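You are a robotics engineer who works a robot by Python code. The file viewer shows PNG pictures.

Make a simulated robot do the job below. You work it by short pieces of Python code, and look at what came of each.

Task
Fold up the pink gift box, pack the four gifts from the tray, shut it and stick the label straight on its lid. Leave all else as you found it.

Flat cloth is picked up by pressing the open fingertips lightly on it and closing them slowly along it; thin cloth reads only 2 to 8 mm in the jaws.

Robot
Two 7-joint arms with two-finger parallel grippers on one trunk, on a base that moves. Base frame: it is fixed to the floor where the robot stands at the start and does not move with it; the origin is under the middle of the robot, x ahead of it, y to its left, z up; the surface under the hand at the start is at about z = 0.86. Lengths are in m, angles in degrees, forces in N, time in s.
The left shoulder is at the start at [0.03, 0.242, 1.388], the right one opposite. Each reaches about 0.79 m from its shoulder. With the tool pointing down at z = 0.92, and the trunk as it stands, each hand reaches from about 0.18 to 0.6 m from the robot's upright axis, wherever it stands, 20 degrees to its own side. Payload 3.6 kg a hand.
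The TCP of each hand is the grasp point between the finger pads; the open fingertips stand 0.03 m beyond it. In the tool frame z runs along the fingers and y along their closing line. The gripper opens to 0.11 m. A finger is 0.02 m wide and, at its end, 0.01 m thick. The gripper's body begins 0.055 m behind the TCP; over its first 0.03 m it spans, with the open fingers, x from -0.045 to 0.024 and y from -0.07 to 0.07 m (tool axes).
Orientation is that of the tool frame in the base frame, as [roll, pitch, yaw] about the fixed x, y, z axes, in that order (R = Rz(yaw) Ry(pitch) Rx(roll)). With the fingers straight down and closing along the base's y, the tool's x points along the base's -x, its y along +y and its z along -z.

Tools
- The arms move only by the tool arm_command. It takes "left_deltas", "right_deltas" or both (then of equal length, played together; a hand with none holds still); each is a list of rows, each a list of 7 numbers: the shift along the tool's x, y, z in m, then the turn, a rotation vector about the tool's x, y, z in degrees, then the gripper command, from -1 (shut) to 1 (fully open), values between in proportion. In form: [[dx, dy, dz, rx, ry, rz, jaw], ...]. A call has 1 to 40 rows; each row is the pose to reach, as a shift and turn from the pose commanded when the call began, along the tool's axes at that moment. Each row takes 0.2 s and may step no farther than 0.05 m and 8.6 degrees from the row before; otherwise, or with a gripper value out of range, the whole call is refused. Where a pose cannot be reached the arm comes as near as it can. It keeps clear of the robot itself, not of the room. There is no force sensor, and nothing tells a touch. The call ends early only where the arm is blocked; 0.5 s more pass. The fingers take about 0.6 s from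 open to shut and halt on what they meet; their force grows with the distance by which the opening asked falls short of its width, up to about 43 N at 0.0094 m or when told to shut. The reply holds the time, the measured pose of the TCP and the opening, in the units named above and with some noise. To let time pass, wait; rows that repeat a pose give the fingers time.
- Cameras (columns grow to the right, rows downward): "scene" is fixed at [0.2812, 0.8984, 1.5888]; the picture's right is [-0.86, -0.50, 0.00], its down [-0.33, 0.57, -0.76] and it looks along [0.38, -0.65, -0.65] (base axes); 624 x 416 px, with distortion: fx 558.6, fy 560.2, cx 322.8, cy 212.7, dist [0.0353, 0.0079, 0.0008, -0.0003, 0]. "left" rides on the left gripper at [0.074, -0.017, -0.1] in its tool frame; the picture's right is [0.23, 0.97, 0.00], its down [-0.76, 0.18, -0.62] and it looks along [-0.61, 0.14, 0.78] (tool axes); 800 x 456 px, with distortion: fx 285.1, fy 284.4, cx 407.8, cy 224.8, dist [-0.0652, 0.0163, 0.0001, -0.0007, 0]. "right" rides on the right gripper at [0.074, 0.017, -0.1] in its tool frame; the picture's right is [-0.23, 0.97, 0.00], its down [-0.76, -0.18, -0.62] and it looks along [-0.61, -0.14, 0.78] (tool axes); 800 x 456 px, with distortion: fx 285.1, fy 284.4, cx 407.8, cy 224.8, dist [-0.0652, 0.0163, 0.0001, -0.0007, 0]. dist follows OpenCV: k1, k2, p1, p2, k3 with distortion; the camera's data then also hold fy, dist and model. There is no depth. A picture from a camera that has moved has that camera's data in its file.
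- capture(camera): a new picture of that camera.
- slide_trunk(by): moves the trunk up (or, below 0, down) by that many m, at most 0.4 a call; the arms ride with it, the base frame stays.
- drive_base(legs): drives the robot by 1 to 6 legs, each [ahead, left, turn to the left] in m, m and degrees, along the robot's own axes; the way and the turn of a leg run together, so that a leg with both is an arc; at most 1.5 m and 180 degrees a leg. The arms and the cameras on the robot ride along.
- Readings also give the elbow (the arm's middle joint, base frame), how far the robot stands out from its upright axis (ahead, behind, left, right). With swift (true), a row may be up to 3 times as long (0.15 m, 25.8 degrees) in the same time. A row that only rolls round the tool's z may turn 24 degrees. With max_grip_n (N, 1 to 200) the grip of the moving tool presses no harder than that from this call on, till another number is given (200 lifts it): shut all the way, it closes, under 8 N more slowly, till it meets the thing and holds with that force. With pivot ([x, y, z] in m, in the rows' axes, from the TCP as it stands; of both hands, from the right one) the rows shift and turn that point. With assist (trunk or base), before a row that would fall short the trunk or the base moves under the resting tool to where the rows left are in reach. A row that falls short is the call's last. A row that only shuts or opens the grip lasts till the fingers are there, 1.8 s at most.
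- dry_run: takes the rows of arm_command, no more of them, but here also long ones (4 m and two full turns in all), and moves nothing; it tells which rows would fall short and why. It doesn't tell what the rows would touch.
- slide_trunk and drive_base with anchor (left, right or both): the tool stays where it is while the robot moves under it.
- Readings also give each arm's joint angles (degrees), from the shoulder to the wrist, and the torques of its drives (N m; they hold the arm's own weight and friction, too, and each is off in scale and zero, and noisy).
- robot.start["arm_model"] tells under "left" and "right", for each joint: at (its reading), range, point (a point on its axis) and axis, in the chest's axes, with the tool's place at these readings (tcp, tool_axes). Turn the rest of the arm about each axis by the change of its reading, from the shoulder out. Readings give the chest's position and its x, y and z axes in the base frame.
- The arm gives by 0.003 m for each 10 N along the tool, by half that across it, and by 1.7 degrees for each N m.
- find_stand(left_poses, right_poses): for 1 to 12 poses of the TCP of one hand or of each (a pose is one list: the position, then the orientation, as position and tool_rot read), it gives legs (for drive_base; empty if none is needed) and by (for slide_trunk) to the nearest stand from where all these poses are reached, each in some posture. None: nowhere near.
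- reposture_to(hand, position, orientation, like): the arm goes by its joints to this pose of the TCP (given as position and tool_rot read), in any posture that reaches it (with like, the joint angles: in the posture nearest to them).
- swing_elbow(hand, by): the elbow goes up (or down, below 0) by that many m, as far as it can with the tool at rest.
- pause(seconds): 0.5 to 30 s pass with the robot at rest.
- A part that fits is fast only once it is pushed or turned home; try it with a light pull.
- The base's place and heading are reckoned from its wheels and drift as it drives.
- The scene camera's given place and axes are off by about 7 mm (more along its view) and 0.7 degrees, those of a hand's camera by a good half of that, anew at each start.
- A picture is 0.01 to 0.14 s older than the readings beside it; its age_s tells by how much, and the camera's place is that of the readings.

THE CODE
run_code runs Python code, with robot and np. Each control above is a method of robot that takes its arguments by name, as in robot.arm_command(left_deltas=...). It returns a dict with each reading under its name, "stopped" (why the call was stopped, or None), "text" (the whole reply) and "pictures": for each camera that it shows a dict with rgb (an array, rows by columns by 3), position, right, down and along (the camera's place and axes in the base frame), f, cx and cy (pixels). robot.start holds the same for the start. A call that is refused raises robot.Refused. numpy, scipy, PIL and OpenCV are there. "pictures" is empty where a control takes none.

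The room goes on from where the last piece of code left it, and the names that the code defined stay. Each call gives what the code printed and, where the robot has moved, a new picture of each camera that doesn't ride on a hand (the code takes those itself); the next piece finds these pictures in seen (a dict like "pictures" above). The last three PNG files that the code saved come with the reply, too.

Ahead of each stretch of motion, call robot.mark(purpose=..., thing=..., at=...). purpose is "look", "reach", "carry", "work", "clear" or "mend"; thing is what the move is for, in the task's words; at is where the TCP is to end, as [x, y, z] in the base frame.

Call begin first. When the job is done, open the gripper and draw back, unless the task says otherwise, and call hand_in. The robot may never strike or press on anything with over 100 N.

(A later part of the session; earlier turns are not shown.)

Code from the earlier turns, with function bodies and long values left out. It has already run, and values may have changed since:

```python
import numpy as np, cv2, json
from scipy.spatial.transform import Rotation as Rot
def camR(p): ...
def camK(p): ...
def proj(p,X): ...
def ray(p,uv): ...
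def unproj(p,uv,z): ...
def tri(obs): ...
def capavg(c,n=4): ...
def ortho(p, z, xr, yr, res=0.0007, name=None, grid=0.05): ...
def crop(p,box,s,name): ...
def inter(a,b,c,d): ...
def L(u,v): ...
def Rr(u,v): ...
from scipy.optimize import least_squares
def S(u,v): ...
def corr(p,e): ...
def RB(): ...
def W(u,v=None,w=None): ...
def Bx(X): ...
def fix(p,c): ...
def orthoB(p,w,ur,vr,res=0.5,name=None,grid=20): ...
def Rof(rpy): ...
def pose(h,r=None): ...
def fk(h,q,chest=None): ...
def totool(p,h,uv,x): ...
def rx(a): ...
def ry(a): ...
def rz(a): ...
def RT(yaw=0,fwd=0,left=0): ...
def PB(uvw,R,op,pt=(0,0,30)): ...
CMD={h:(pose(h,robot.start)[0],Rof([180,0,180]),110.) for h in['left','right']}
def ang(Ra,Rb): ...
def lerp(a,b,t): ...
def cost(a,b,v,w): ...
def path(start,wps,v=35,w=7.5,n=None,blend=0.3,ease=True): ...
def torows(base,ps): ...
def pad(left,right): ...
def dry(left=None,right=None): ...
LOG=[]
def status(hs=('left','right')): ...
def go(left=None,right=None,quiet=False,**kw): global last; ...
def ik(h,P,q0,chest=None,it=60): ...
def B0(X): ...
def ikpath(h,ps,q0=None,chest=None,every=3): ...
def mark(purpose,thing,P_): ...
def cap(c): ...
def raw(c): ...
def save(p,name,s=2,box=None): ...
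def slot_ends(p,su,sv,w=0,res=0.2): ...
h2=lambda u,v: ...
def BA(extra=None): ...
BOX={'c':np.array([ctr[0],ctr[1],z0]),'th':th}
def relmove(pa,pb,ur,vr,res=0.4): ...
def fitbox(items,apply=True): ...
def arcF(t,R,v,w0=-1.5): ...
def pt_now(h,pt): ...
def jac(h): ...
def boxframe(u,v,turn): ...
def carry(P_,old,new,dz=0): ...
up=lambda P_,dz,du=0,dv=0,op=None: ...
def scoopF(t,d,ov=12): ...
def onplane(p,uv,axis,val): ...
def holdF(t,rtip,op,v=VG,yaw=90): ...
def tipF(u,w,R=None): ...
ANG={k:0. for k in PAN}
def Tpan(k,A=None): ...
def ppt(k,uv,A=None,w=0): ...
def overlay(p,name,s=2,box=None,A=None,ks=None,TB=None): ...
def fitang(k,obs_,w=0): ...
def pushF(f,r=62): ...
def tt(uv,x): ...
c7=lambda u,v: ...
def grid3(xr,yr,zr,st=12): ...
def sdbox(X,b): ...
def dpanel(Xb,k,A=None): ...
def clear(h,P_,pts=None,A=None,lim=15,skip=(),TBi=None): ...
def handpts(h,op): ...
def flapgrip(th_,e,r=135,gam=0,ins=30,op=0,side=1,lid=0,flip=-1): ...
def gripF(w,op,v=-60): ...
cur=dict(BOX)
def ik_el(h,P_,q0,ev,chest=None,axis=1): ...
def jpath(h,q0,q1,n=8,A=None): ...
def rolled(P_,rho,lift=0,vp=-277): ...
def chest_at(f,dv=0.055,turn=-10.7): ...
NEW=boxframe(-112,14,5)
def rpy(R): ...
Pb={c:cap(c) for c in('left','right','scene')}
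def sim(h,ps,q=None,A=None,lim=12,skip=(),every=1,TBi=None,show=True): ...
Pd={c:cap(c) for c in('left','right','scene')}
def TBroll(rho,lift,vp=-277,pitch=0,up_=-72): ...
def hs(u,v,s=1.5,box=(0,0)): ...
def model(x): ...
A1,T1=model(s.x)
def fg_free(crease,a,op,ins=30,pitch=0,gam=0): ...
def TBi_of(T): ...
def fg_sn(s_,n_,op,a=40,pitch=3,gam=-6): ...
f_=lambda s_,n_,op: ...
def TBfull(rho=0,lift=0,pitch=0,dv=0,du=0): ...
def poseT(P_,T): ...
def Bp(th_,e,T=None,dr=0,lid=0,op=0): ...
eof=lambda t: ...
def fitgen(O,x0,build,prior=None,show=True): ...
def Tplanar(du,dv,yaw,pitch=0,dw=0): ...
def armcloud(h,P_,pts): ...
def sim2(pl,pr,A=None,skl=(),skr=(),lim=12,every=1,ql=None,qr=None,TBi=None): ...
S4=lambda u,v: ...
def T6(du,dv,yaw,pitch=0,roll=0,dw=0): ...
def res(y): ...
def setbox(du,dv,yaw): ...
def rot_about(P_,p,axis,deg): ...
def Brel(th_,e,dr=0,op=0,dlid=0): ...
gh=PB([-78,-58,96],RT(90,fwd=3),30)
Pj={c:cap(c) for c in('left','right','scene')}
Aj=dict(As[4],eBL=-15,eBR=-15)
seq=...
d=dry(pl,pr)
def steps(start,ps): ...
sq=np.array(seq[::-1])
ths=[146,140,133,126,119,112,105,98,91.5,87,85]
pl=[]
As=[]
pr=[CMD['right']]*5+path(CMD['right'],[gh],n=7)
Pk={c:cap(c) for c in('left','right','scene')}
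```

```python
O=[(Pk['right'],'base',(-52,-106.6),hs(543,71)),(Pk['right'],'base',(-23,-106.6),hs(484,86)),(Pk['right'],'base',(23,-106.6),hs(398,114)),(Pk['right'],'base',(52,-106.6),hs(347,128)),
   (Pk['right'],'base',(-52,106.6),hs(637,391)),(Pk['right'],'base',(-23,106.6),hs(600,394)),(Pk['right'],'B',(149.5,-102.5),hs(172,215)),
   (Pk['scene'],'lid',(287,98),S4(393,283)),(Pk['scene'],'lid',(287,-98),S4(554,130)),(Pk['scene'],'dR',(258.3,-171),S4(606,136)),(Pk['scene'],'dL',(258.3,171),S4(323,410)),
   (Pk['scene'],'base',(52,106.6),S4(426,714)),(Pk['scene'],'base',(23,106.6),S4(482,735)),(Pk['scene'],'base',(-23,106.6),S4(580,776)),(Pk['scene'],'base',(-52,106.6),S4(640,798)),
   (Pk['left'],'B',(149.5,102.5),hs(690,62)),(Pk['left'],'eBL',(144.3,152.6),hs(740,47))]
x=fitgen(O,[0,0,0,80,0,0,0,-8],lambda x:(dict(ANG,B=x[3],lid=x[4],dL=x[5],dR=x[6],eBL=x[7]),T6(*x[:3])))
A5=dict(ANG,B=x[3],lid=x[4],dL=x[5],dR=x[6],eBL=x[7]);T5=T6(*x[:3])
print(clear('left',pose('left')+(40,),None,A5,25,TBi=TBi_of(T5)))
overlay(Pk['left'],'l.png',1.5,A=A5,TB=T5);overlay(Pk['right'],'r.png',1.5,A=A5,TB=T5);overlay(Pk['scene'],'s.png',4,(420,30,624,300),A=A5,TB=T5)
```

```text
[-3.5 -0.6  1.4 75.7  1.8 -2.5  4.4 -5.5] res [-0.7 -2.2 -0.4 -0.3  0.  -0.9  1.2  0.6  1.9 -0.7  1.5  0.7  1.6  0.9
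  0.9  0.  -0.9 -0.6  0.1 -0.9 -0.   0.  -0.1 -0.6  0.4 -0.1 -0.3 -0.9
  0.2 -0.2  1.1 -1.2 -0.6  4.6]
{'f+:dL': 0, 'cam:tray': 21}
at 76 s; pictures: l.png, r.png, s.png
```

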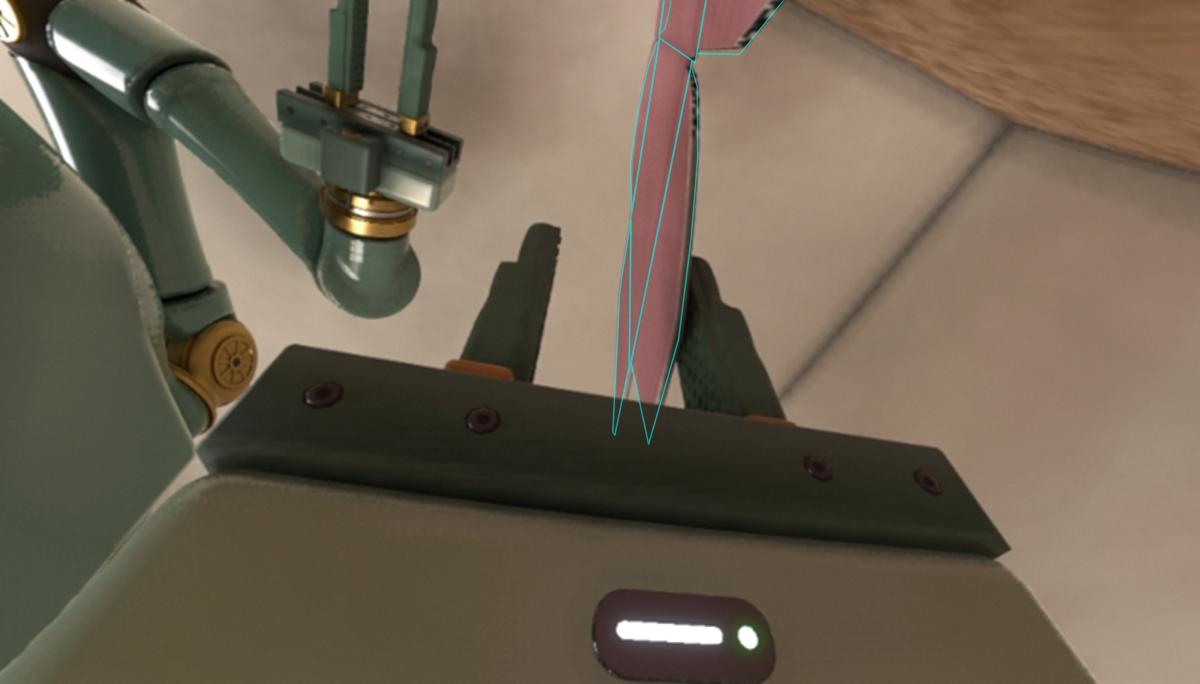

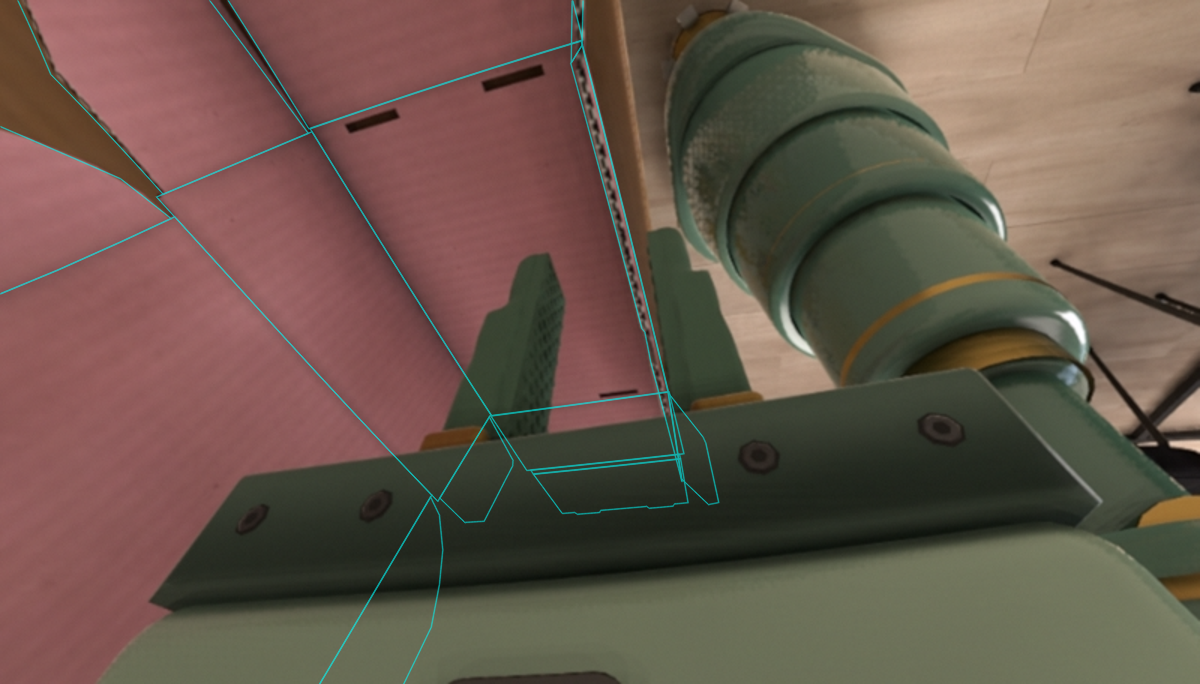

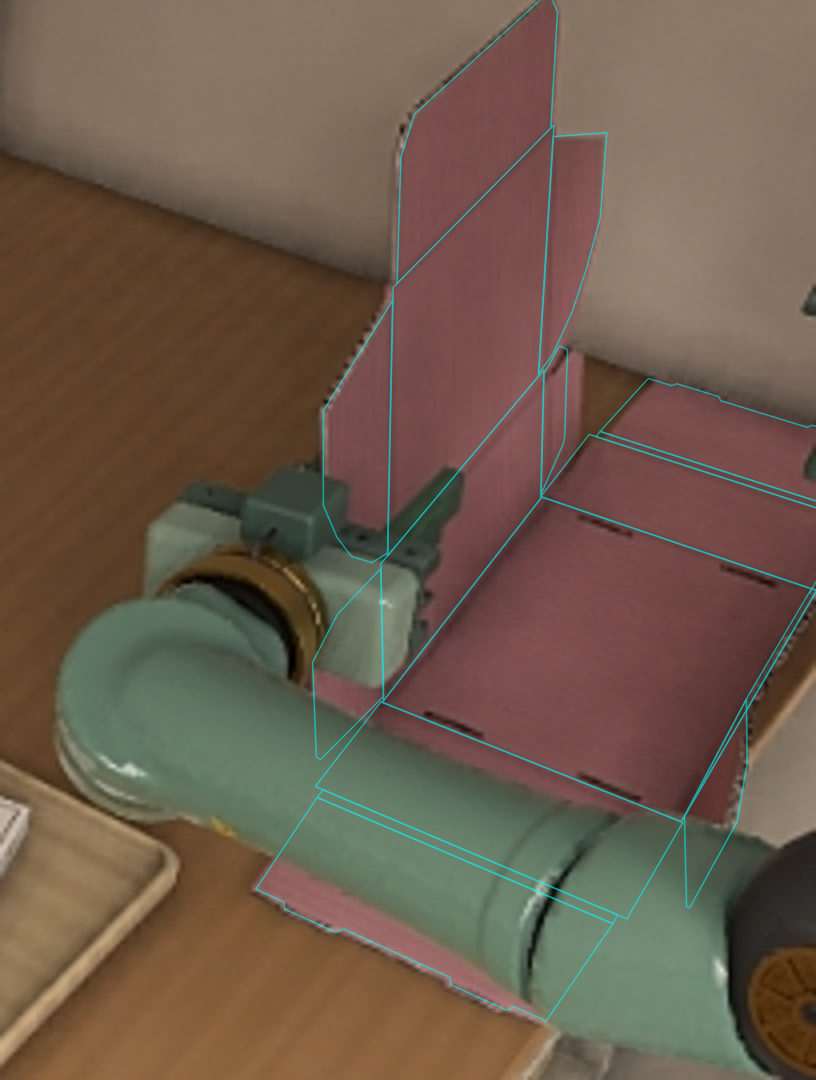

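```python
setbox(x[0],x[1],x[2]);ANG.update(B=75.7,lid=1.8,dL=-2.5,dR=2,eBL=-6,eBR=-2)
def gF(w,op,v=-60,F=89.5): return PB([-73-w*np.tan(np.radians(90-F)),v,w],RT(90,fwd=90-F),op)
pr=path(CMD['right'],[up(gF(55,28),0,du=-2),gF(20,22)],v=32);pr+=[gF(20,0),gF(18.3,0)]
cl=CMD['left'];zl=cl[1][:,2]
Lw=(cl[0]-zl*0.06+RB()@np.array([12,0,-4])/1000,cl[1],50)
pl=path(cl,[Lw],n=4)
sim2(pl,pr,ANG,skr=[(a_,'F') for a_ in('f+','f-')])
mark('reach','front wall of the pink gift box: hold it',pr[-1])
go(pl,pr)
Pm={c:cap(c) for c in('left','right','scene')}
overlay(Pm['left'],'l.png',1.5);overlay(Pm['right'],'r.png',1.5);overlay(Pm['scene'],'s.png',4,(420,30,624,300))
```

```text
BOX in B0 [-120.8    4.4    0. ] 3.99
 0 |L [ 93 143 139] e0 dq1 m29j2 el428 {'f+:dL': 4} |R [-76 -57  82] e0 dq5 m14j4 el-137 {} hh173
 1 |L [ 98 163 137] e0 dq3 m31j2 el439 {'f+:dL': 10} |R [-75 -60  56] e0 dq7 m19j4 el-121 {} hh193
 2 |L [102 183 136] e0 dq3 m29j5 el449 {} |R [-74 -60  30] e0 dq8 m24j4 el-103 {} hh211
 3 |L [104 192 136] e0 dq1 m28j5 el453 {} |R [-73 -60  20] e0 dq3 m26j5 el-97 {} hh219
 4 |L [104 192 136] e0 dq0 m28j5 el453 {} |R [-73 -60  20] e0 dq0 m26j5 el-97 {} hh219
 5 |L [104 192 136] e0 dq0 m28j5 el453 {} |R [-73 -60  18] e0 dq1 m26j5 el-96 {} hh219
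left: tip [103.3 192.3 135.9] err(mm,box) [-1.   0.6  0.4] rot err [ 0.09  0.24 -0.2 ] open 49.8/50.0 elbow0 [-307.  451.  235.]
   q [16.0, 11.2, -14.7, 63.9, 136.3, -96.8, -68.5] tq [9.39, 2.53, 2.63, 4.43, 0.85, 0.26, -0.28]
right: tip [-73.6 -56.6  21. ] err(mm,box) [-0.4  3.3  2.7] rot err [0.2  0.   0.09] open 2.5/0.0 elbow0 [-476.  -99.  219.]
   q [-16.1, 3.4, -6.8, 118.0, 138.3, 123.8, 50.6] tq [2.26, -0.15, 0.29, 4.94, 0.08, -0.11, -0.1]
at 78 s; pictures: scene, l.png, r.png, s.png
```

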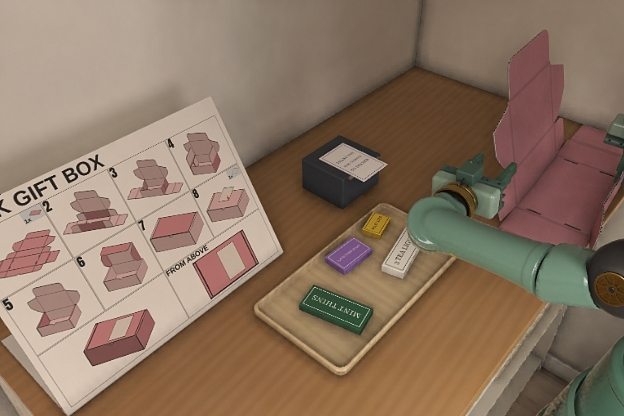

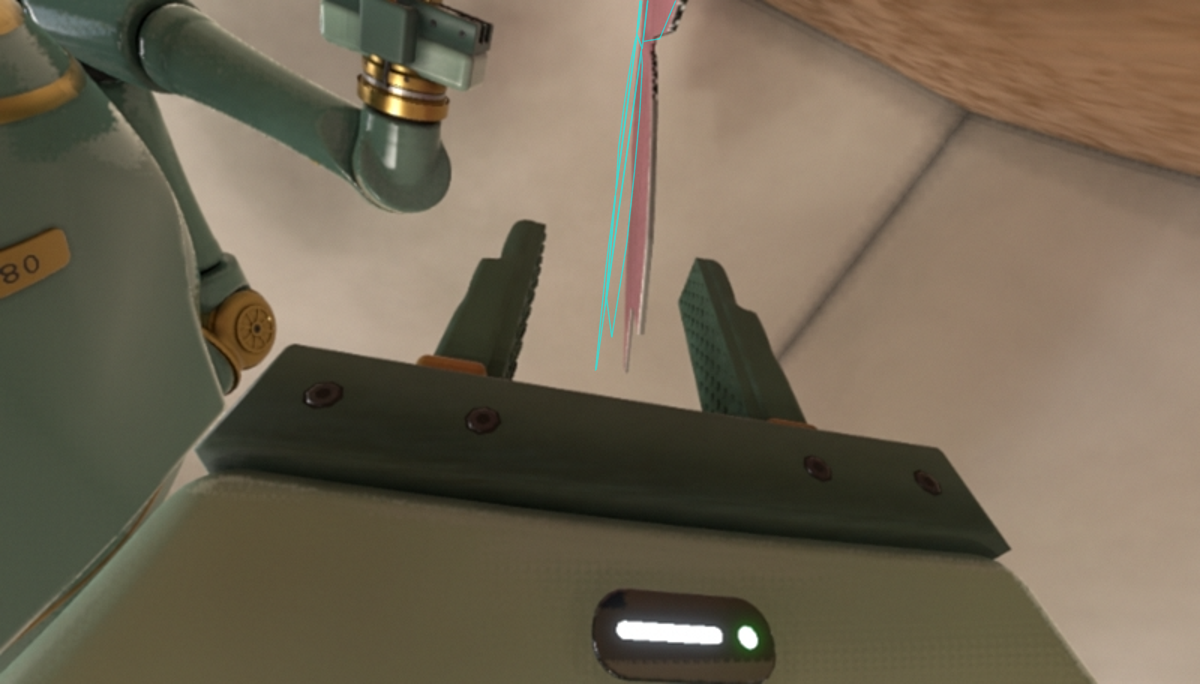

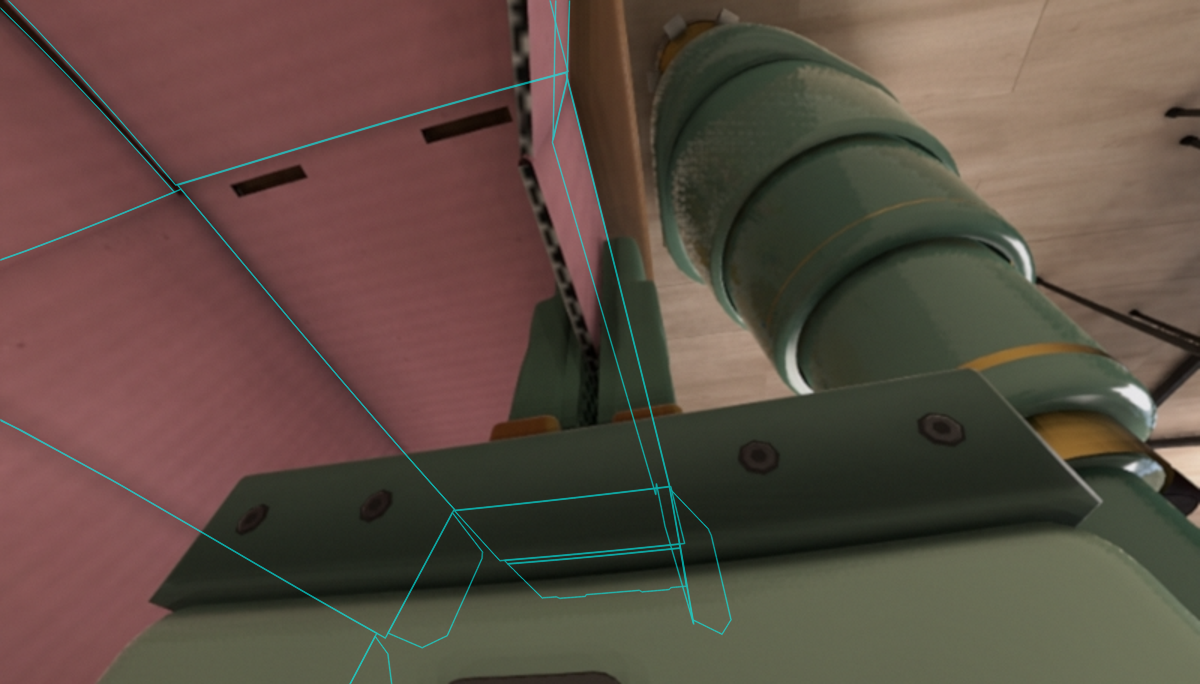

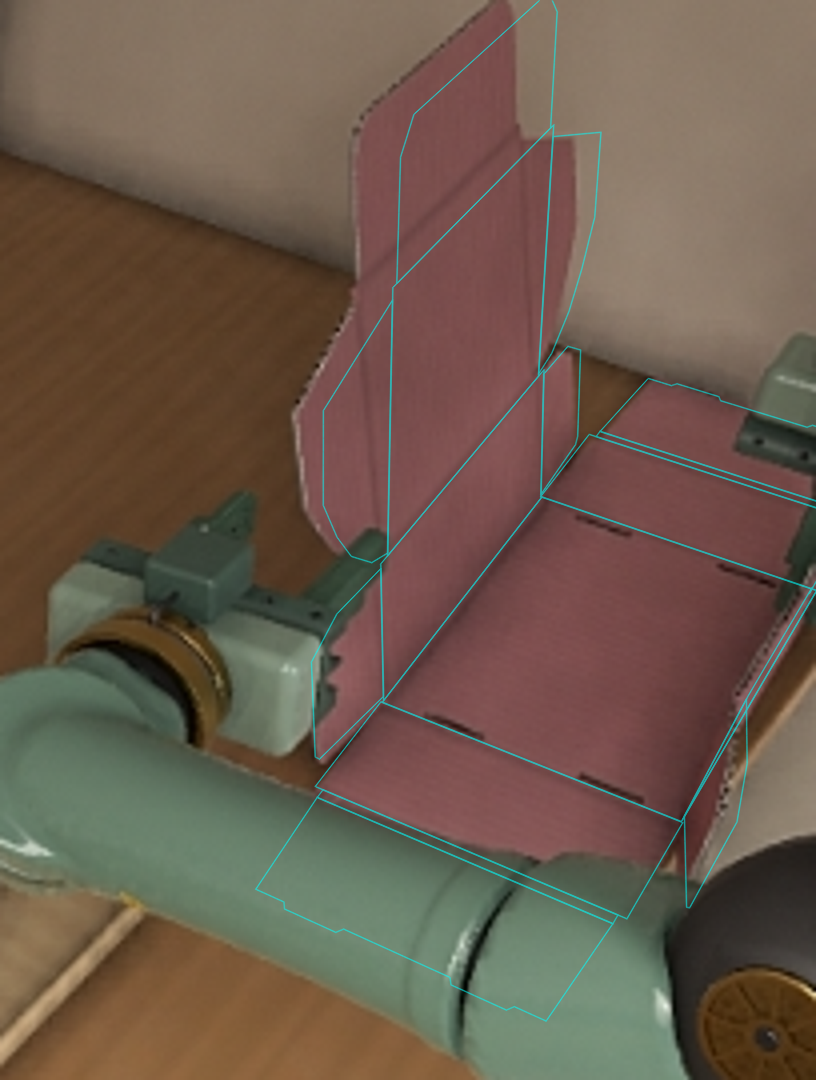

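```python
O=[(Pm['right'],'base',(-52,-106.6),hs(511,114)),(Pm['right'],'base',(-23,-106.6),hs(423,136)),(Pm['right'],'base',(23,-106.6),hs(304,172)),(Pm['right'],'base',(52,-106.6),hs(234,190)),
   (Pm['scene'],'lid',(287,98),S4(357,280)),(Pm['scene'],'lid',(287,-98),S4(519,127)),(Pm['scene'],'dR',(258.3,-171),S4(574,138)),(Pm['scene'],'dL',(258.3,171),S4(296,414)),
   (Pm['scene'],'base',(52,106.6),S4(426,716)),(Pm['scene'],'base',(23,106.6),S4(483,737)),(Pm['scene'],'base',(-23,106.6),S4(582,778)),(Pm['scene'],'base',(-52,106.6),S4(643,800)),
   (Pm['left'],'B',(149.5,102.5),hs(650,42)),(Pm['left'],'tuck',(359,83),hs(627,371)),(Pm['left'],'dL',(258.3,171),hs(642,333))]
x=fitgen(O,[0,0,0,72,0,0,0,0],lambda x:(dict(ANG,B=x[3],lid=x[4],dL=x[5],dR=x[6],tuck=x[7]),T6(*x[:3])))
xm=x.copy()
keep=dict(BOX);BOX.update({'c':NEW['c'].copy(),'th':NEW['th']})
overlay(Pd['scene'],'s.png',7,(470,170,624,270),A=A1,TB=T1,ks=['base','oL','bL','iL'])
BOX.update(cur)
overlay(Pb['scene'],'s0.png',7,(430,180,584,280),A=dict(A1,B=0,lid=0),ks=['base','oL','bL','iL'])
BOX.update(keep)
keep=dict(BOX)
crop(Pj['left'],(380,0,520,120),7,'l.png')
```

```text
[-0.3  1.   0.2 72.6 -0.1 -3.1  3.  -1.7] res [-1.2 -1.5  1.2 -0.7  0.3 -1.5  1.7 -0.   0.9  0.7 -0.9  0.4 -0.  -1.5
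 -1.1 -1.   0.  -0.7  0.3 -0.2 -0.6 -1.  -0.3 -0.3 -0.3  3.5 -0.   1.5
 -0.5  4.6]
at 78 s; pictures: s.png, s0.png, l.png
```

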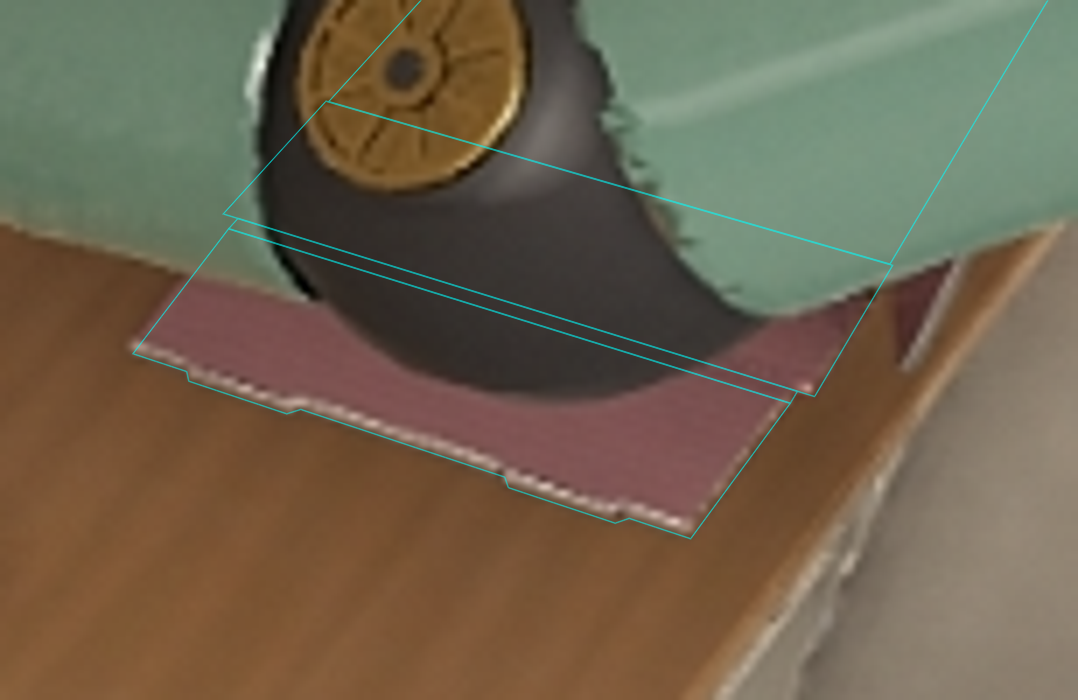

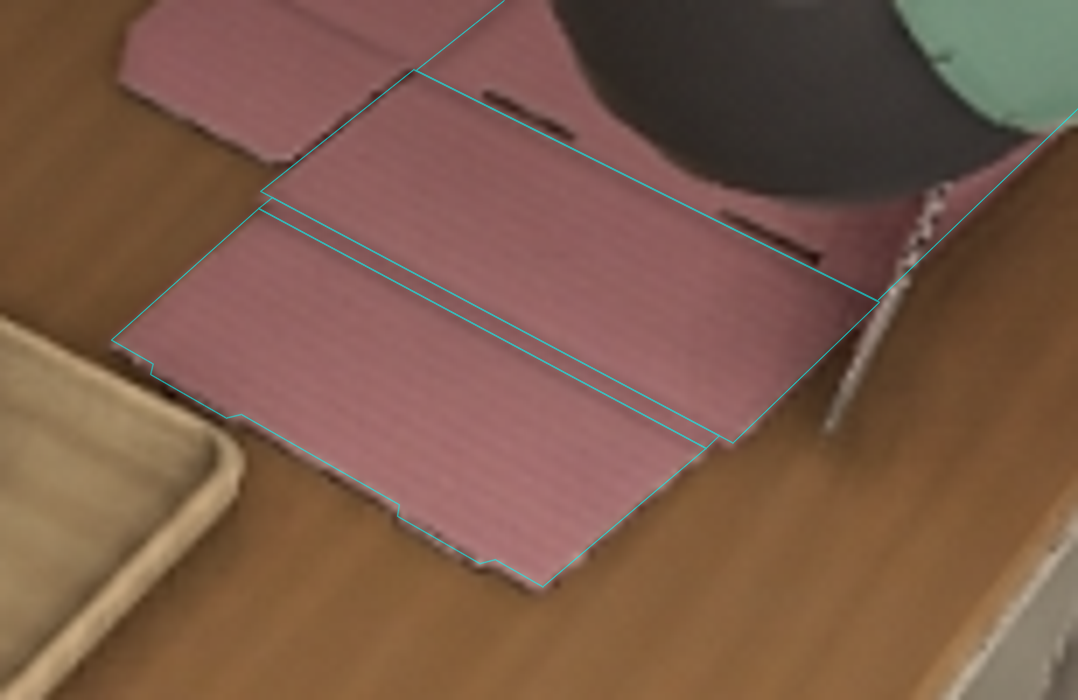

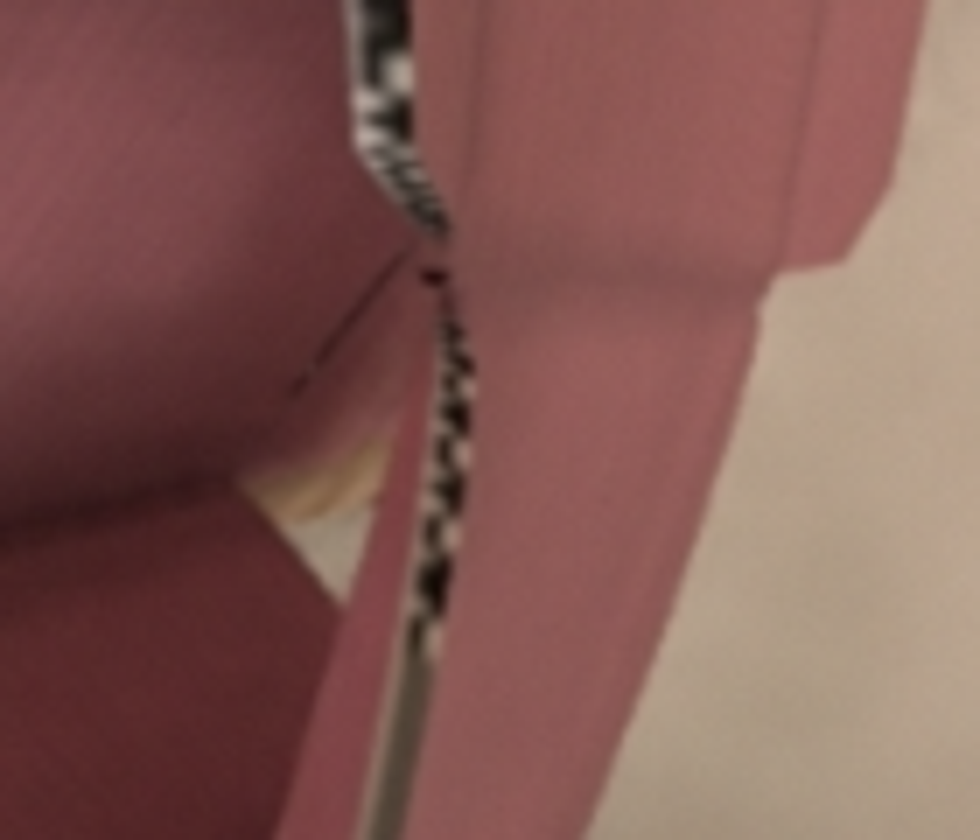

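```python
def fitgen(O,x0,build,prior=None,show=True):
    "O: [(pic,panel,flat uv[,w],px)], build(x)->(A,T)"
    def res(x):
        A,T=build(x);r=np.concatenate([proj(p,W(T(ppt(k,uv[:2],A,uv[2] if len(uv)>2 else 0))[0]))-px for p,k,uv,px in O])
        return np.r_[r,prior(x)] if prior else r
    s=least_squares(res,x0)
    if show: print(s.x.round(1),'res',s.fun.round(1))
    return s.x
R3=lambda u,v:hs(u,v,3,(60,0));L7=lambda u,v:hs(u,v,7,(380,0))
O=[(Pj['right'],'iR',(-65.5,-273.5),R3(385,95)),(Pj['right'],'iR',(65.5,-273.5),R3(110,410)),(Pj['right'],'oR',(-72.7,-191.6),R3(682,380)),
   (Pj['left'],'base',(-52,106.6),hs(473,107)),(Pj['left'],'base',(-23,106.6),hs(507,40)),(Pj['left'],'F',(-72,110.8),hs(445,154)),(Pj['left'],'oL',(-72.7,191.6),hs(247,202)),
   (Pj['scene'],'iL',(65.5,273.5),S4(235,879)),(Pj['scene'],'iL',(-65.5,273.5),S4(518,1012)),
   (Pj['left'],'B',(149.5,102.5,-1),L7(432,275)),(Pj['left'],'B',(149.5,-102.5,-2),L7(765,297)),(Pj['right'],'B',(149.5,-105,-1),R3(645,802)),
   (Pj['right'],'dR',(258.3,-171,-2),R3(668,600)),(Pj['right'],'dR',(211.6,-171,-2),R3(565,640)),(Pj['right'],'lid',(285,-100,-1),R3(997,822))]
x=fitgen(O,[2,0,-1,147,3,0],lambda x:(dict(ANG,B=x[3],lid=x[4],dR=x[5]),T6(*x[:3])))
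for t in LOG[-14:]:
    import re
    print(re.search(r'time_s: [\d.]+',t).group(0),end='; ')
```

```text
[  4.4   0.2  -1.4 145.6   9.3   0.3] res [ 1.9  0.8  3.7  0.   0.5  0.5  0.9  0.7  2.3  0.6  1.5 -3.3  4.1  3.1
 -0.3 -0.6  0.  -0.2  1.3 -0.2 -0.4 -1.4  5.8  2.8 -0.4  0.6  0.4 -0.8
 -1.1 -0.8]
time_s: 48.2; time_s: 51.5; time_s: 52.7; time_s: 53.4; time_s: 56.1; time_s: 58.3; time_s: 60.1; time_s: 61.6; time_s: 65.0; time_s: 67.1; time_s: 69.9; time_s: 71.1; time_s: 75.9; time_s: 78.0;
at 78 s; pictures: none, as the robot has not moved
```

```python
setbox(*xm[:3]);ANG.update(B=72.6,lid=0,dL=-3,dR=3,F=89.5,eFL=-20)
SKD=[(a_,'dL') for a_ in('f+','f-')]
for gam in(15,22):
    print('gam',gam);q=None
    for th_,e,lid in((72.6,-3,0),(90,-4,0),(105,-9,0),(120,-14,0),(135,-19,0),(146,-22,-1),(155,-25,-4)):
        P_,A=flapgrip(th_,e,r=103,gam=gam,ins=9,lid=lid);print(th_,end=' ');q=sim('left',[P_],q,A=A,skip=SKD,lim=14)
```

```text
BOX in B0 [-121.2    5.4    0. ] 4.21
gam 15
72.6 l 0 tip [104. 111.  98.] q [ 23   5 -25  59 119 -86 -57] e0.0 dq18 m28(j2) el [-275.  418.  242.] {'f+:lid': 6, 'f-:lid': 6, 'body:dL': 11}
90 l 0 tip [ 74. 111. 103.] q [ 13   7 -24  75 111 -81 -69] e0.0 dq15 m30(j2) el [-323.  428.  225.] {'f+:lid': 6, 'f-:lid': 6, 'body:dL': 11}
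105 l 0 tip [ 48. 111. 100.] q [  9   7 -23  81 107 -81 -81] e0.0 dq13 m30(j2) el [-346.  430.  219.] {'f+:lid': 6, 'f-:lid': 6, 'body:dL': 11}
120 l 0 tip [ 23. 111.  91.] q [  4   7 -23  86 101 -80 -94] e0.0 dq13 m30(j2) el [-371.  430.  215.] {'f+:lid': 6, 'f-:lid': 6, 'body:dL': 11}
135 l 0 tip [  2. 111.  76.] q [  -1    7  -23   91   93  -78 -108] e0.0 dq14 m30(j2) el [-397.  427.  212.] {'f+:lid': 6, 'f-:lid': 6, 'body:dL': 11}
146 l 0 tip [-11. 110.  61.] q [  -4    6  -23   93   87  -74 -118] e0.0 dq11 m29(j2) el [-417.  423.  211.] {'f+:lid': 6, 'f-:lid': 6, 'body:dL': 11}
155 l 0 tip [-18. 110.  49.] q [  -6    6  -24   94   82  -72 -124] e0.0 dq6 m29(j2) el [-428.  420.  212.] {'f+:lid': 6, 'f-:lid': 6, 'body:dL': 11}
gam 22
72.6 l 0 tip [104. 111.  98.] q [ 24   7 -29  63 113 -85 -50] e0.0 dq23 m30(j2) el [-269.  426.  246.] {'f+:lid': 5, 'f-:lid': 5, 'body:dL': 2}
90 l 0 tip [ 74. 111. 103.] q [ 14   9 -27  80 103 -78 -61] e0.0 dq17 m32(j2) el [-320.  439.  227.] {'f+:lid': 5, 'f-:lid': 5, 'body:dL': 2}
105 l 0 tip [ 48. 111. 100.] q [  9  10 -27  88  98 -76 -74] e0.0 dq13 m33(j2) el [-348.  442.  220.] {'f+:lid': 5, 'f-:lid': 5, 'body:dL': 2}
120 l 0 tip [ 23. 111.  91.] q [  3  10 -27  93  91 -73 -87] e0.0 dq14 m33(j2) el [-377.  443.  215.] {'f+:lid': 5, 'f-:lid': 5, 'body:dL': 2}
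135 l 0 tip [  2. 111.  76.] q [  -3   10  -28   98   82  -69 -102] e0.0 dq15 m33(j2) el [-408.  441.  213.] {'f+:lid': 5, 'f-:lid': 5, 'body:dL': 2}
146 l 0 tip [-11. 110.  61.] q [  -7    9  -28   99   76  -64 -114] e0.0 dq11 m32(j2) el [-430.  437.  213.] {'f+:lid': 5, 'f-:lid': 5, 'body:dL': 2}
155 l 0 tip [-18. 110.  49.] q [  -9    9  -29   99   71  -61 -120] e0.0 dq7 m32(j2) el [-441.  434.  214.] {'f+:lid': 4, 'f-:lid': 4, 'body:dL': 2}
at 78 s; pictures: none, as the robot has not moved
```

```python
FG=dict(r=103,gam=15,ins=12)
def Bp(th_,e,dr=0,lid=0,op=0,ins=None):
    return flapgrip(th_,e,r=FG['r']-dr,gam=FG['gam'],ins=ins or FG['ins'],lid=lid,op=op)
P1,A=Bp(72.6,-3,op=30);P0_=(P1[0]-P1[1][:,2]*0.055,P1[1],36)
pl=path(CMD['left'],[P0_,P1],v=22,w=6,blend=0.35)
g5=PB([-160,-150,94],RT(68),30)
pr=[gF(20,26)]+path(gF(20,26),[gF(70,28),up(gF(95,30),0,du=-6),g5],v=40,blend=0.3)
sim2(pl,pr,ANG,lim=10,skr=[('f+','F'),('f-','F')])
print(steps(CMD['left'],pl).max(0),steps(CMD['right'],pr).max(0),dry(pl,pr))
mark('mend','back wall of the pink gift box: it leans back, bend its crease further',pl[-1])
go(pl,pr)
Pn={c:cap(c) for c in('left',)}
overlay(Pn['left'],'l.png',1.5)
```

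```text
0 |L [106 187 132] e0 dq2 m30j5 el454 {} |R [-73 -60  20] e0 dq0 m26j5 el-99 {} hh216
 1 |L [108 180 124] e0 dq4 m33j5 el456 {} |R [-73 -60  41] e0 dq7 m22j4 el-112 {} hh212
 2 |L [110 173 117] e0 dq4 m35j2 el456 {} |R [-76 -60  80] e0 dq14 m15j4 el-143 {} hh211
 3 |L [110 158 109] e0 dq4 m34j2 el449 {} |R [-98 -81  95] e0 dq6 m9j4 el-158 {} hh234
 4 |L [108 140 104] e0 dq2 m32j2 el438 {} |R [-124 -109   94] e0 dq9 m7j4 el-151 {} hh262
 5 |L [105 122 100] e0 dq2 m30j2 el425 {} |R [-150 -138   94] e0 dq9 m5j4 el-138 {} hh291
 6 |L [104 114  98] e0 dq1 m29j2 el420 {} |R [-160 -150   94] e0 dq4 m4j4 el-132 {} hh303
[19.01986662  5.18724229] [38.72678941  7.0804953 ] every row is in reach
left: tip [103.9 115.9  97.5] err(mm,box) [-0.3  1.5 -0.4] rot err [-0.14  0.25 -0.26] open 29.6/30.0 elbow0 [-273.  420.  248.]
   q [22.6, 5.7, -24.8, 58.8, 119.4, -86.8, -57.0] tq [10.62, 0.12, 2.52, 4.48, 0.87, 0.22, -0.19]
right: tip [-158.9 -148.2   94.4] err(mm,box) [1.2 1.7 0.4] rot err [ 0.13  0.06 -0.12] open 30.3/30.0 elbow0 [-551. -132.  250.]
   q [-30.6, 7.8, 14.0, 139.7, 140.7, 140.1, 50.8] tq [-0.86, 2.59, 0.87, 5.48, -0.07, -0.04, -0.04]
at 80 s; pictures: scene, l.png
```

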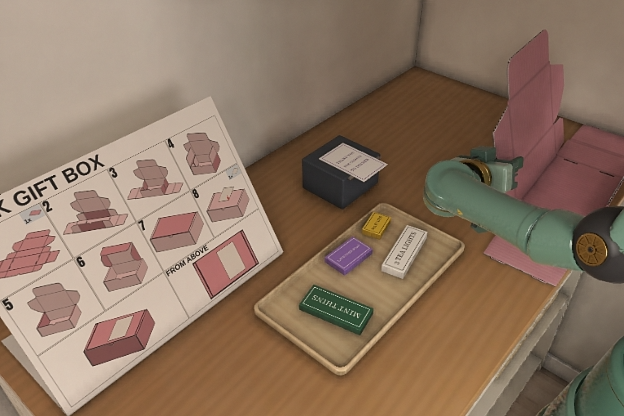

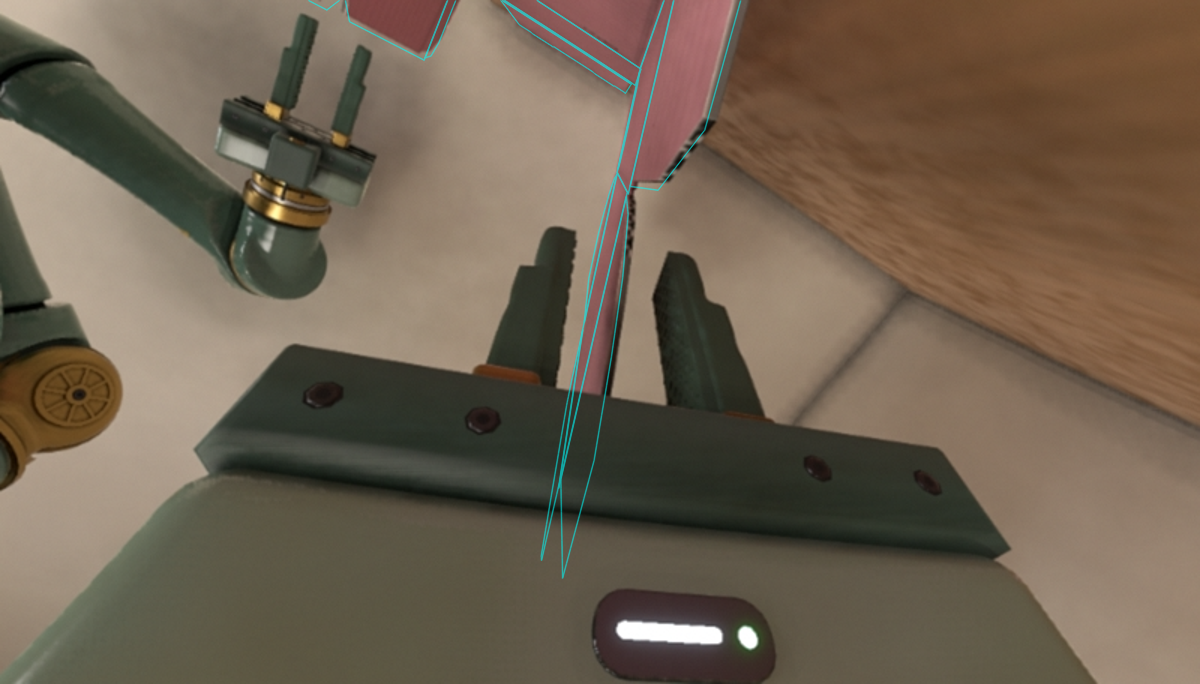

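```python
e2=lambda t:np.interp(t,(72.6,90,105,120,135,146,155,160),(-3,-5,-9,-14,-19,-22,-25,-26))
l2=lambda t:np.interp(t,(72.6,140,146,155,160),(0,0,-1.5,-4.5,-7))
pl=[Bp(72.6,-3)[0]];As=[ANG]
for th_,dr in[(74,2),(79,3.5)]+[(t,4) for t in(86,93,100,107,114,121,128,135,141.5,147,151,153.5,153.5)]:
    P_,A=Bp(th_,e2(th_),dr,l2(th_));pl.append(up(P_,0,dv=(th_-72.6)/80*2));As.append(A)
sim2(pl,None,As,skl=SKD+[('f+','lid'),('f-','lid')],lim=10,every=4)
print(steps(CMD['left'],pl).max(0),dry(pl))
mark('mend','back wall of the pink gift box: bend its crease further',pl[-1])
go(pl)
Po={c:cap(c) for c in('left','right','scene')}
Aj=dict(As[-1],eBL=-25,eBR=-25,F=86.5)
overlay(Po['left'],'l.png',1.5,A=Aj);overlay(Po['right'],'r.png',3,(60,0,460,320),A=Aj);overlay(Po['scene'],'s.png',4,(420,30,624,300),A=Aj)
```

```text
3 |L [ 81 115  99] e0 dq5 m30j2 el427 {} |R [-160 -150   94] e0 dq0 m4j4 el-132 {} hh298
 7 |L [ 35 115  92] e0 dq6 m30j2 el430 {} |R [-160 -150   94] e0 dq0 m4j4 el-132 {} hh281
11 |L [ -2 115  66] e0 dq6 m30j2 el425 {} |R [-160 -150   94] e0 dq0 m4j4 el-132 {} hh273
15 |L [-13 115  51] e0 dq0 m29j2 el422 {} |R [-160 -150   94] e0 dq0 m4j4 el-132 {} hh274
[12.49488912  7.37818883] every row is in reach
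left: tip [ -8.2 116.2  60.7] err(mm,box) [4.  1.7 9. ] rot err [-2.29 -1.37  0.8 ] open 2.4/0.0 elbow0 [-429.  418.  213.]
   q [-6.3, 5.5, -21.4, 93.9, 85.7, -73.3, -125.8] tq [-4.26, 6.27, -0.44, -2.87, -2.77, -2.28, 0.22]
at 86 s; pictures: scene, l.png, r.png, s.png
```

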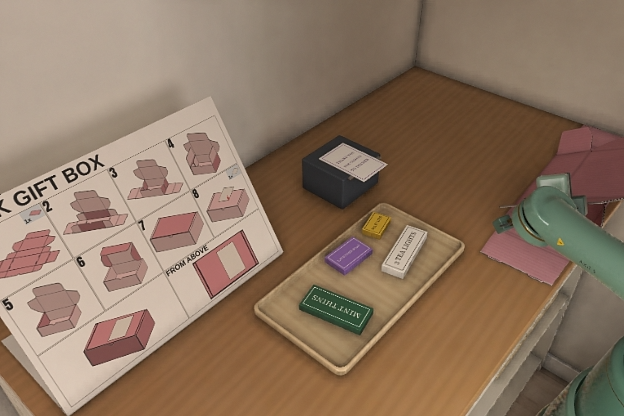

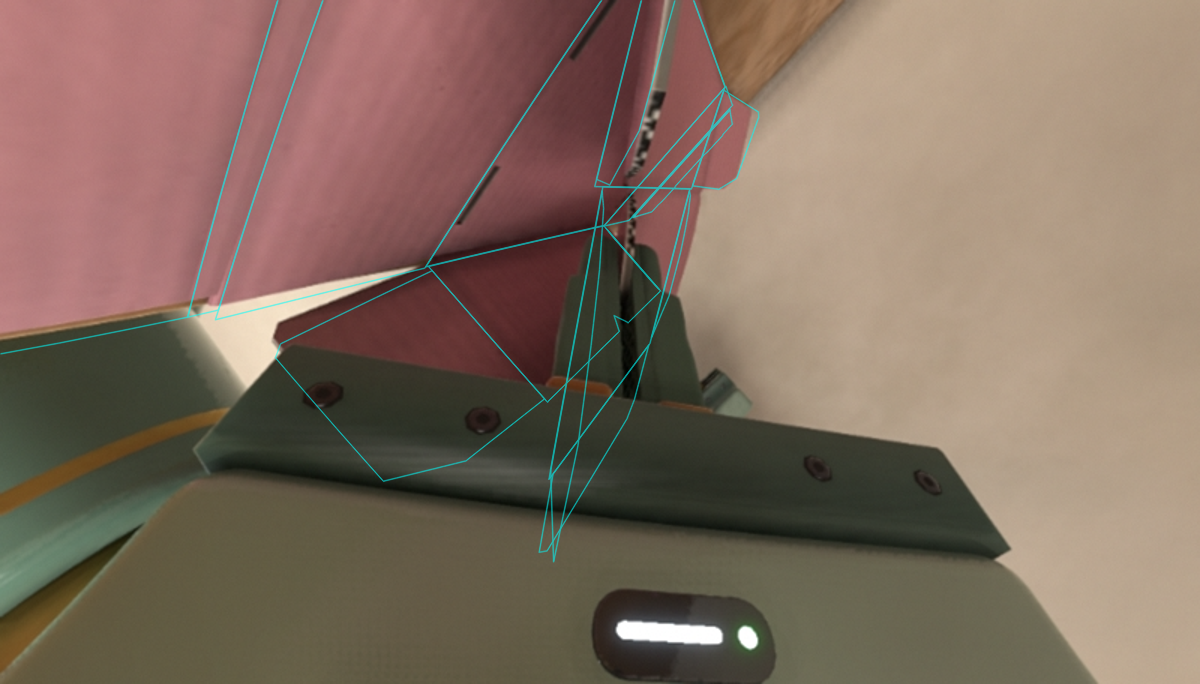

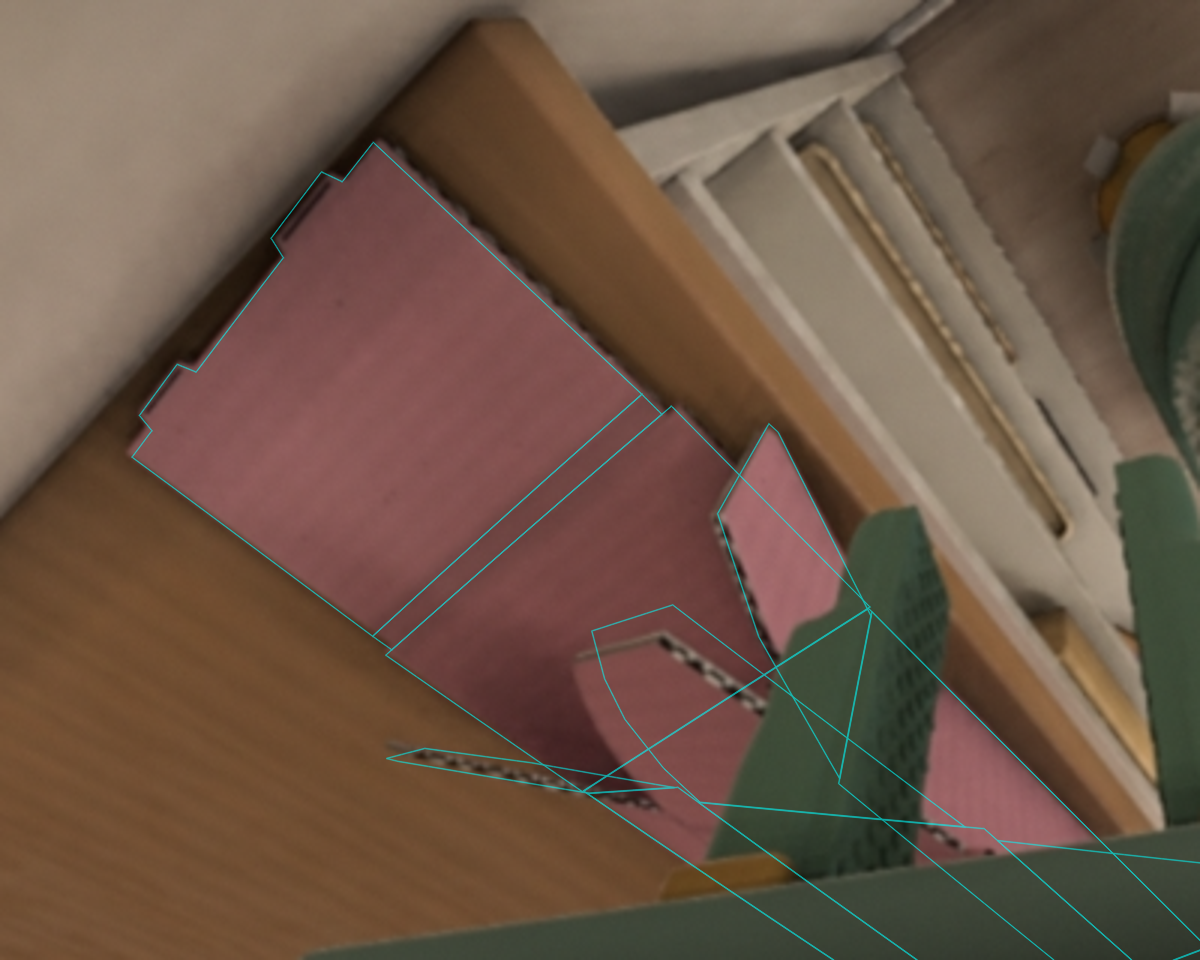

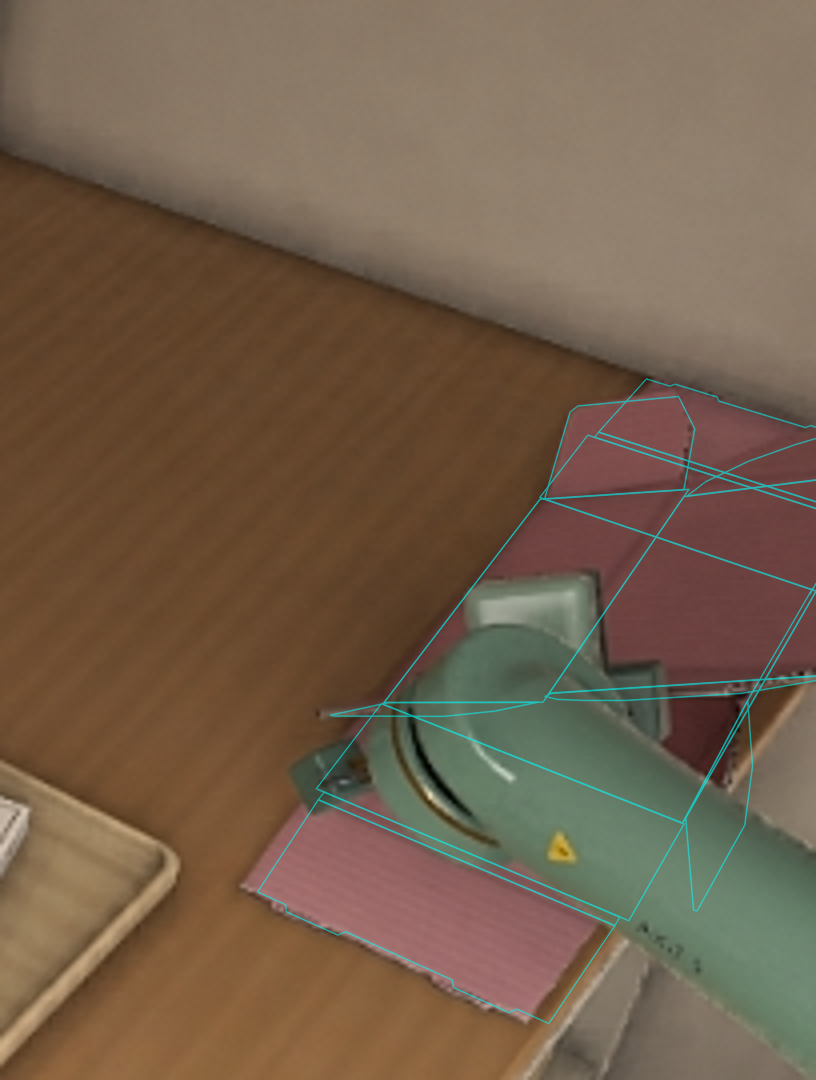

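```python
O=[(Po['right'],'iR',(-65.5,-273.5),R3(380,145)),(Po['right'],'iR',(65.5,-273.5),R3(128,455)),(Po['right'],'oR',(-72.7,-191.6),R3(676,406)),
   (Po['left'],'base',(-52,106.6),hs(459,223)),(Po['left'],'base',(-23,106.6),hs(497,167)),(Po['left'],'base',(23,106.6),hs(572,57)),(Po['left'],'oL',(-72.7,191.6),hs(213,307)),
   (Po['scene'],'iL',(65.5,273.5),S4(242,886)),(Po['scene'],'iL',(-65.5,273.5),S4(528,1020)),
   (Po['left'],'B',(149.5,102.5,-1),hs(632,195)),(Po['left'],'B',(149.5,-102.5,-2),hs(701,191)),(Po['right'],'B',(149.5,-105,-1),R3(660,806)),
   (Po['right'],'dR',(258.3,-171,-2),R3(660,638)),(Po['right'],'dR',(211.6,-171,-2),R3(575,660)),(Po['right'],'lid',(285,-100,-1),R3(990,855))]
x=fitgen(O,[2,0,-1,147,3,0],lambda x:(dict(ANG,B=x[3],lid=x[4],dR=x[5]),T6(*x[:3])));xo=x
mark('mend','back wall of the pink gift box: hold the crease',CMD['left'])
last=robot.pause(seconds=2.5);status(['left']);print(last['time_s'])
for t in LOG[-24:]:
    m=dict(re.findall(r'^(\w[\w ]*): (.*)$',t,re.M));print(m['time_s'],m['left_position'],m['left_joint torques'])
```

```text
[  1.9   0.2  -0.9 147.6   4.4   1.8] res [ 1.  -1.6  1.3 -1.5  0.4  0.5  0.1  0.8  0.1  0.3 -0.4  1.7  0.   1.2
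  0.9 -0.3  1.3 -0.4 -0.2 -6.8  0.6  0.1  4.8  5.2 -0.4 -1.4 -1.3  0.1
 -2.5 -0.9]
left: tip [-11.6 115.1  54.9] err(mm,box) [1.  0.5 3.6] rot err [-1.42 -0.72  0.17] open 2.3/0.0 elbow0 [-425.  419.  213.]
   q [-6.1, 5.5, -21.8, 93.6, 85.1, -73.8, -125.1] tq [-0.09, 3.85, 0.98, 0.32, -1.35, -0.85, 0.13]
88.9
30.7 [0.2675, -0.0637, 0.9271] [11.11, -3.54, 7.44, 3.61, -1.84, -0.46, -0.08]
32.9 [0.3544, -0.0883, 0.9663] [11.46, -2.49, 6.37, 2.84, -1.15, -0.21, -0.12]
34.2 [0.3097, -0.0757, 0.9735] [8.83, -3.65, 6.19, 3.02, -0.51, -0.13, -0.2]
34.9 [0.2882, -0.0703, 0.9621] [7.54, -3.68, 5.16, 3.62, -0.33, -0.18, -0.18]
36.2 [0.2873, -0.071, 0.962] [7.62, -3.28, 4.98, 2.95, -0.46, -0.05, -0.22]
38.1 [0.3754, -0.0898, 0.9503] [10.62, -2.27, 5.55, 0.91, -1.52, 0.06, -0.15]
43.4 [0.3045, -0.0726, 0.9726] [9.4, -3.49, 5.53, 3.62, -0.33, -0.1, -0.25]
45.3 [0.3808, -0.0908, 0.943] [10.77, -1.58, 5.54, 0.14, -1.87, 0.29, -0.03]
48.2 [0.3135, -0.0746, 0.9745] [8.49, -3.52, 5.55, 3.38, -0.3, -0.18, -0.22]
51.5 [0.4319, -0.0154, 1.0446] [13.03, 0.27, 5.49, 3.43, 0.18, 0.39, -0.13]
52.7 [0.4309, -0.0401, 1.0464] [13.11, -0.12, 5.81, 3.45, 0.28, 0.31, -0.13]
53.4 [0.4309, -0.0383, 1.046] [13.06, 0.2, 5.62, 3.68, 0.25, 0.39, -0.13]
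56.1 [0.5394, 0.0336, 0.9964] [14.21, 3.19, 3.76, 4.21, 0.63, 0.4, -0.14]
58.3 [0.5395, 0.0337, 0.9969] [14.54, 2.31, 4.46, 4.3, 0.66, 0.38, -0.15]
60.1 [0.5292, -0.0162, 0.9238] [13.74, -0.49, 3.19, 4.2, 0.59, 0.25, -0.12]
61.6 [0.5289, -0.0225, 0.9457] [13.7, -0.38, 2.78, 4.45, 0.71, 0.26, -0.15]
65.0 [0.4814, -0.0048, 0.9728] [11.19, -0.66, 2.58, 5.73, 1.31, -0.12, -0.05]
67.1 [0.3942, 0.0048, 1.0015] [6.65, 0.09, 0.02, 3.96, 0.43, -0.29, -0.14]
69.9 [0.302, 0.0076, 0.968] [4.36, 1.93, 1.58, 3.17, -0.42, 0.08, 0.05]
71.1 [0.2837, 0.0081, 0.9537] [-0.1, 4.61, 0.32, -0.39, -2.31, -1.15, 0.28]
75.9 [0.4039, -0.0055, 1.0027] [7.89, 1.35, 2.15, 4.83, 0.8, 0.29, -0.21]
78.0 [0.425, 0.0526, 0.9992] [9.39, 2.53, 2.63, 4.43, 0.85, 0.26, -0.28]
80.2 [0.4186, -0.0232, 0.9677] [10.62, 0.12, 2.52, 4.48, 0.87, 0.22, -0.19]
84.1 [0.3018, -0.0119, 0.9372] [-4.26, 6.27, -0.44, -2.87, -2.77, -2.28, 0.22]
at 89 s; pictures: scene
```

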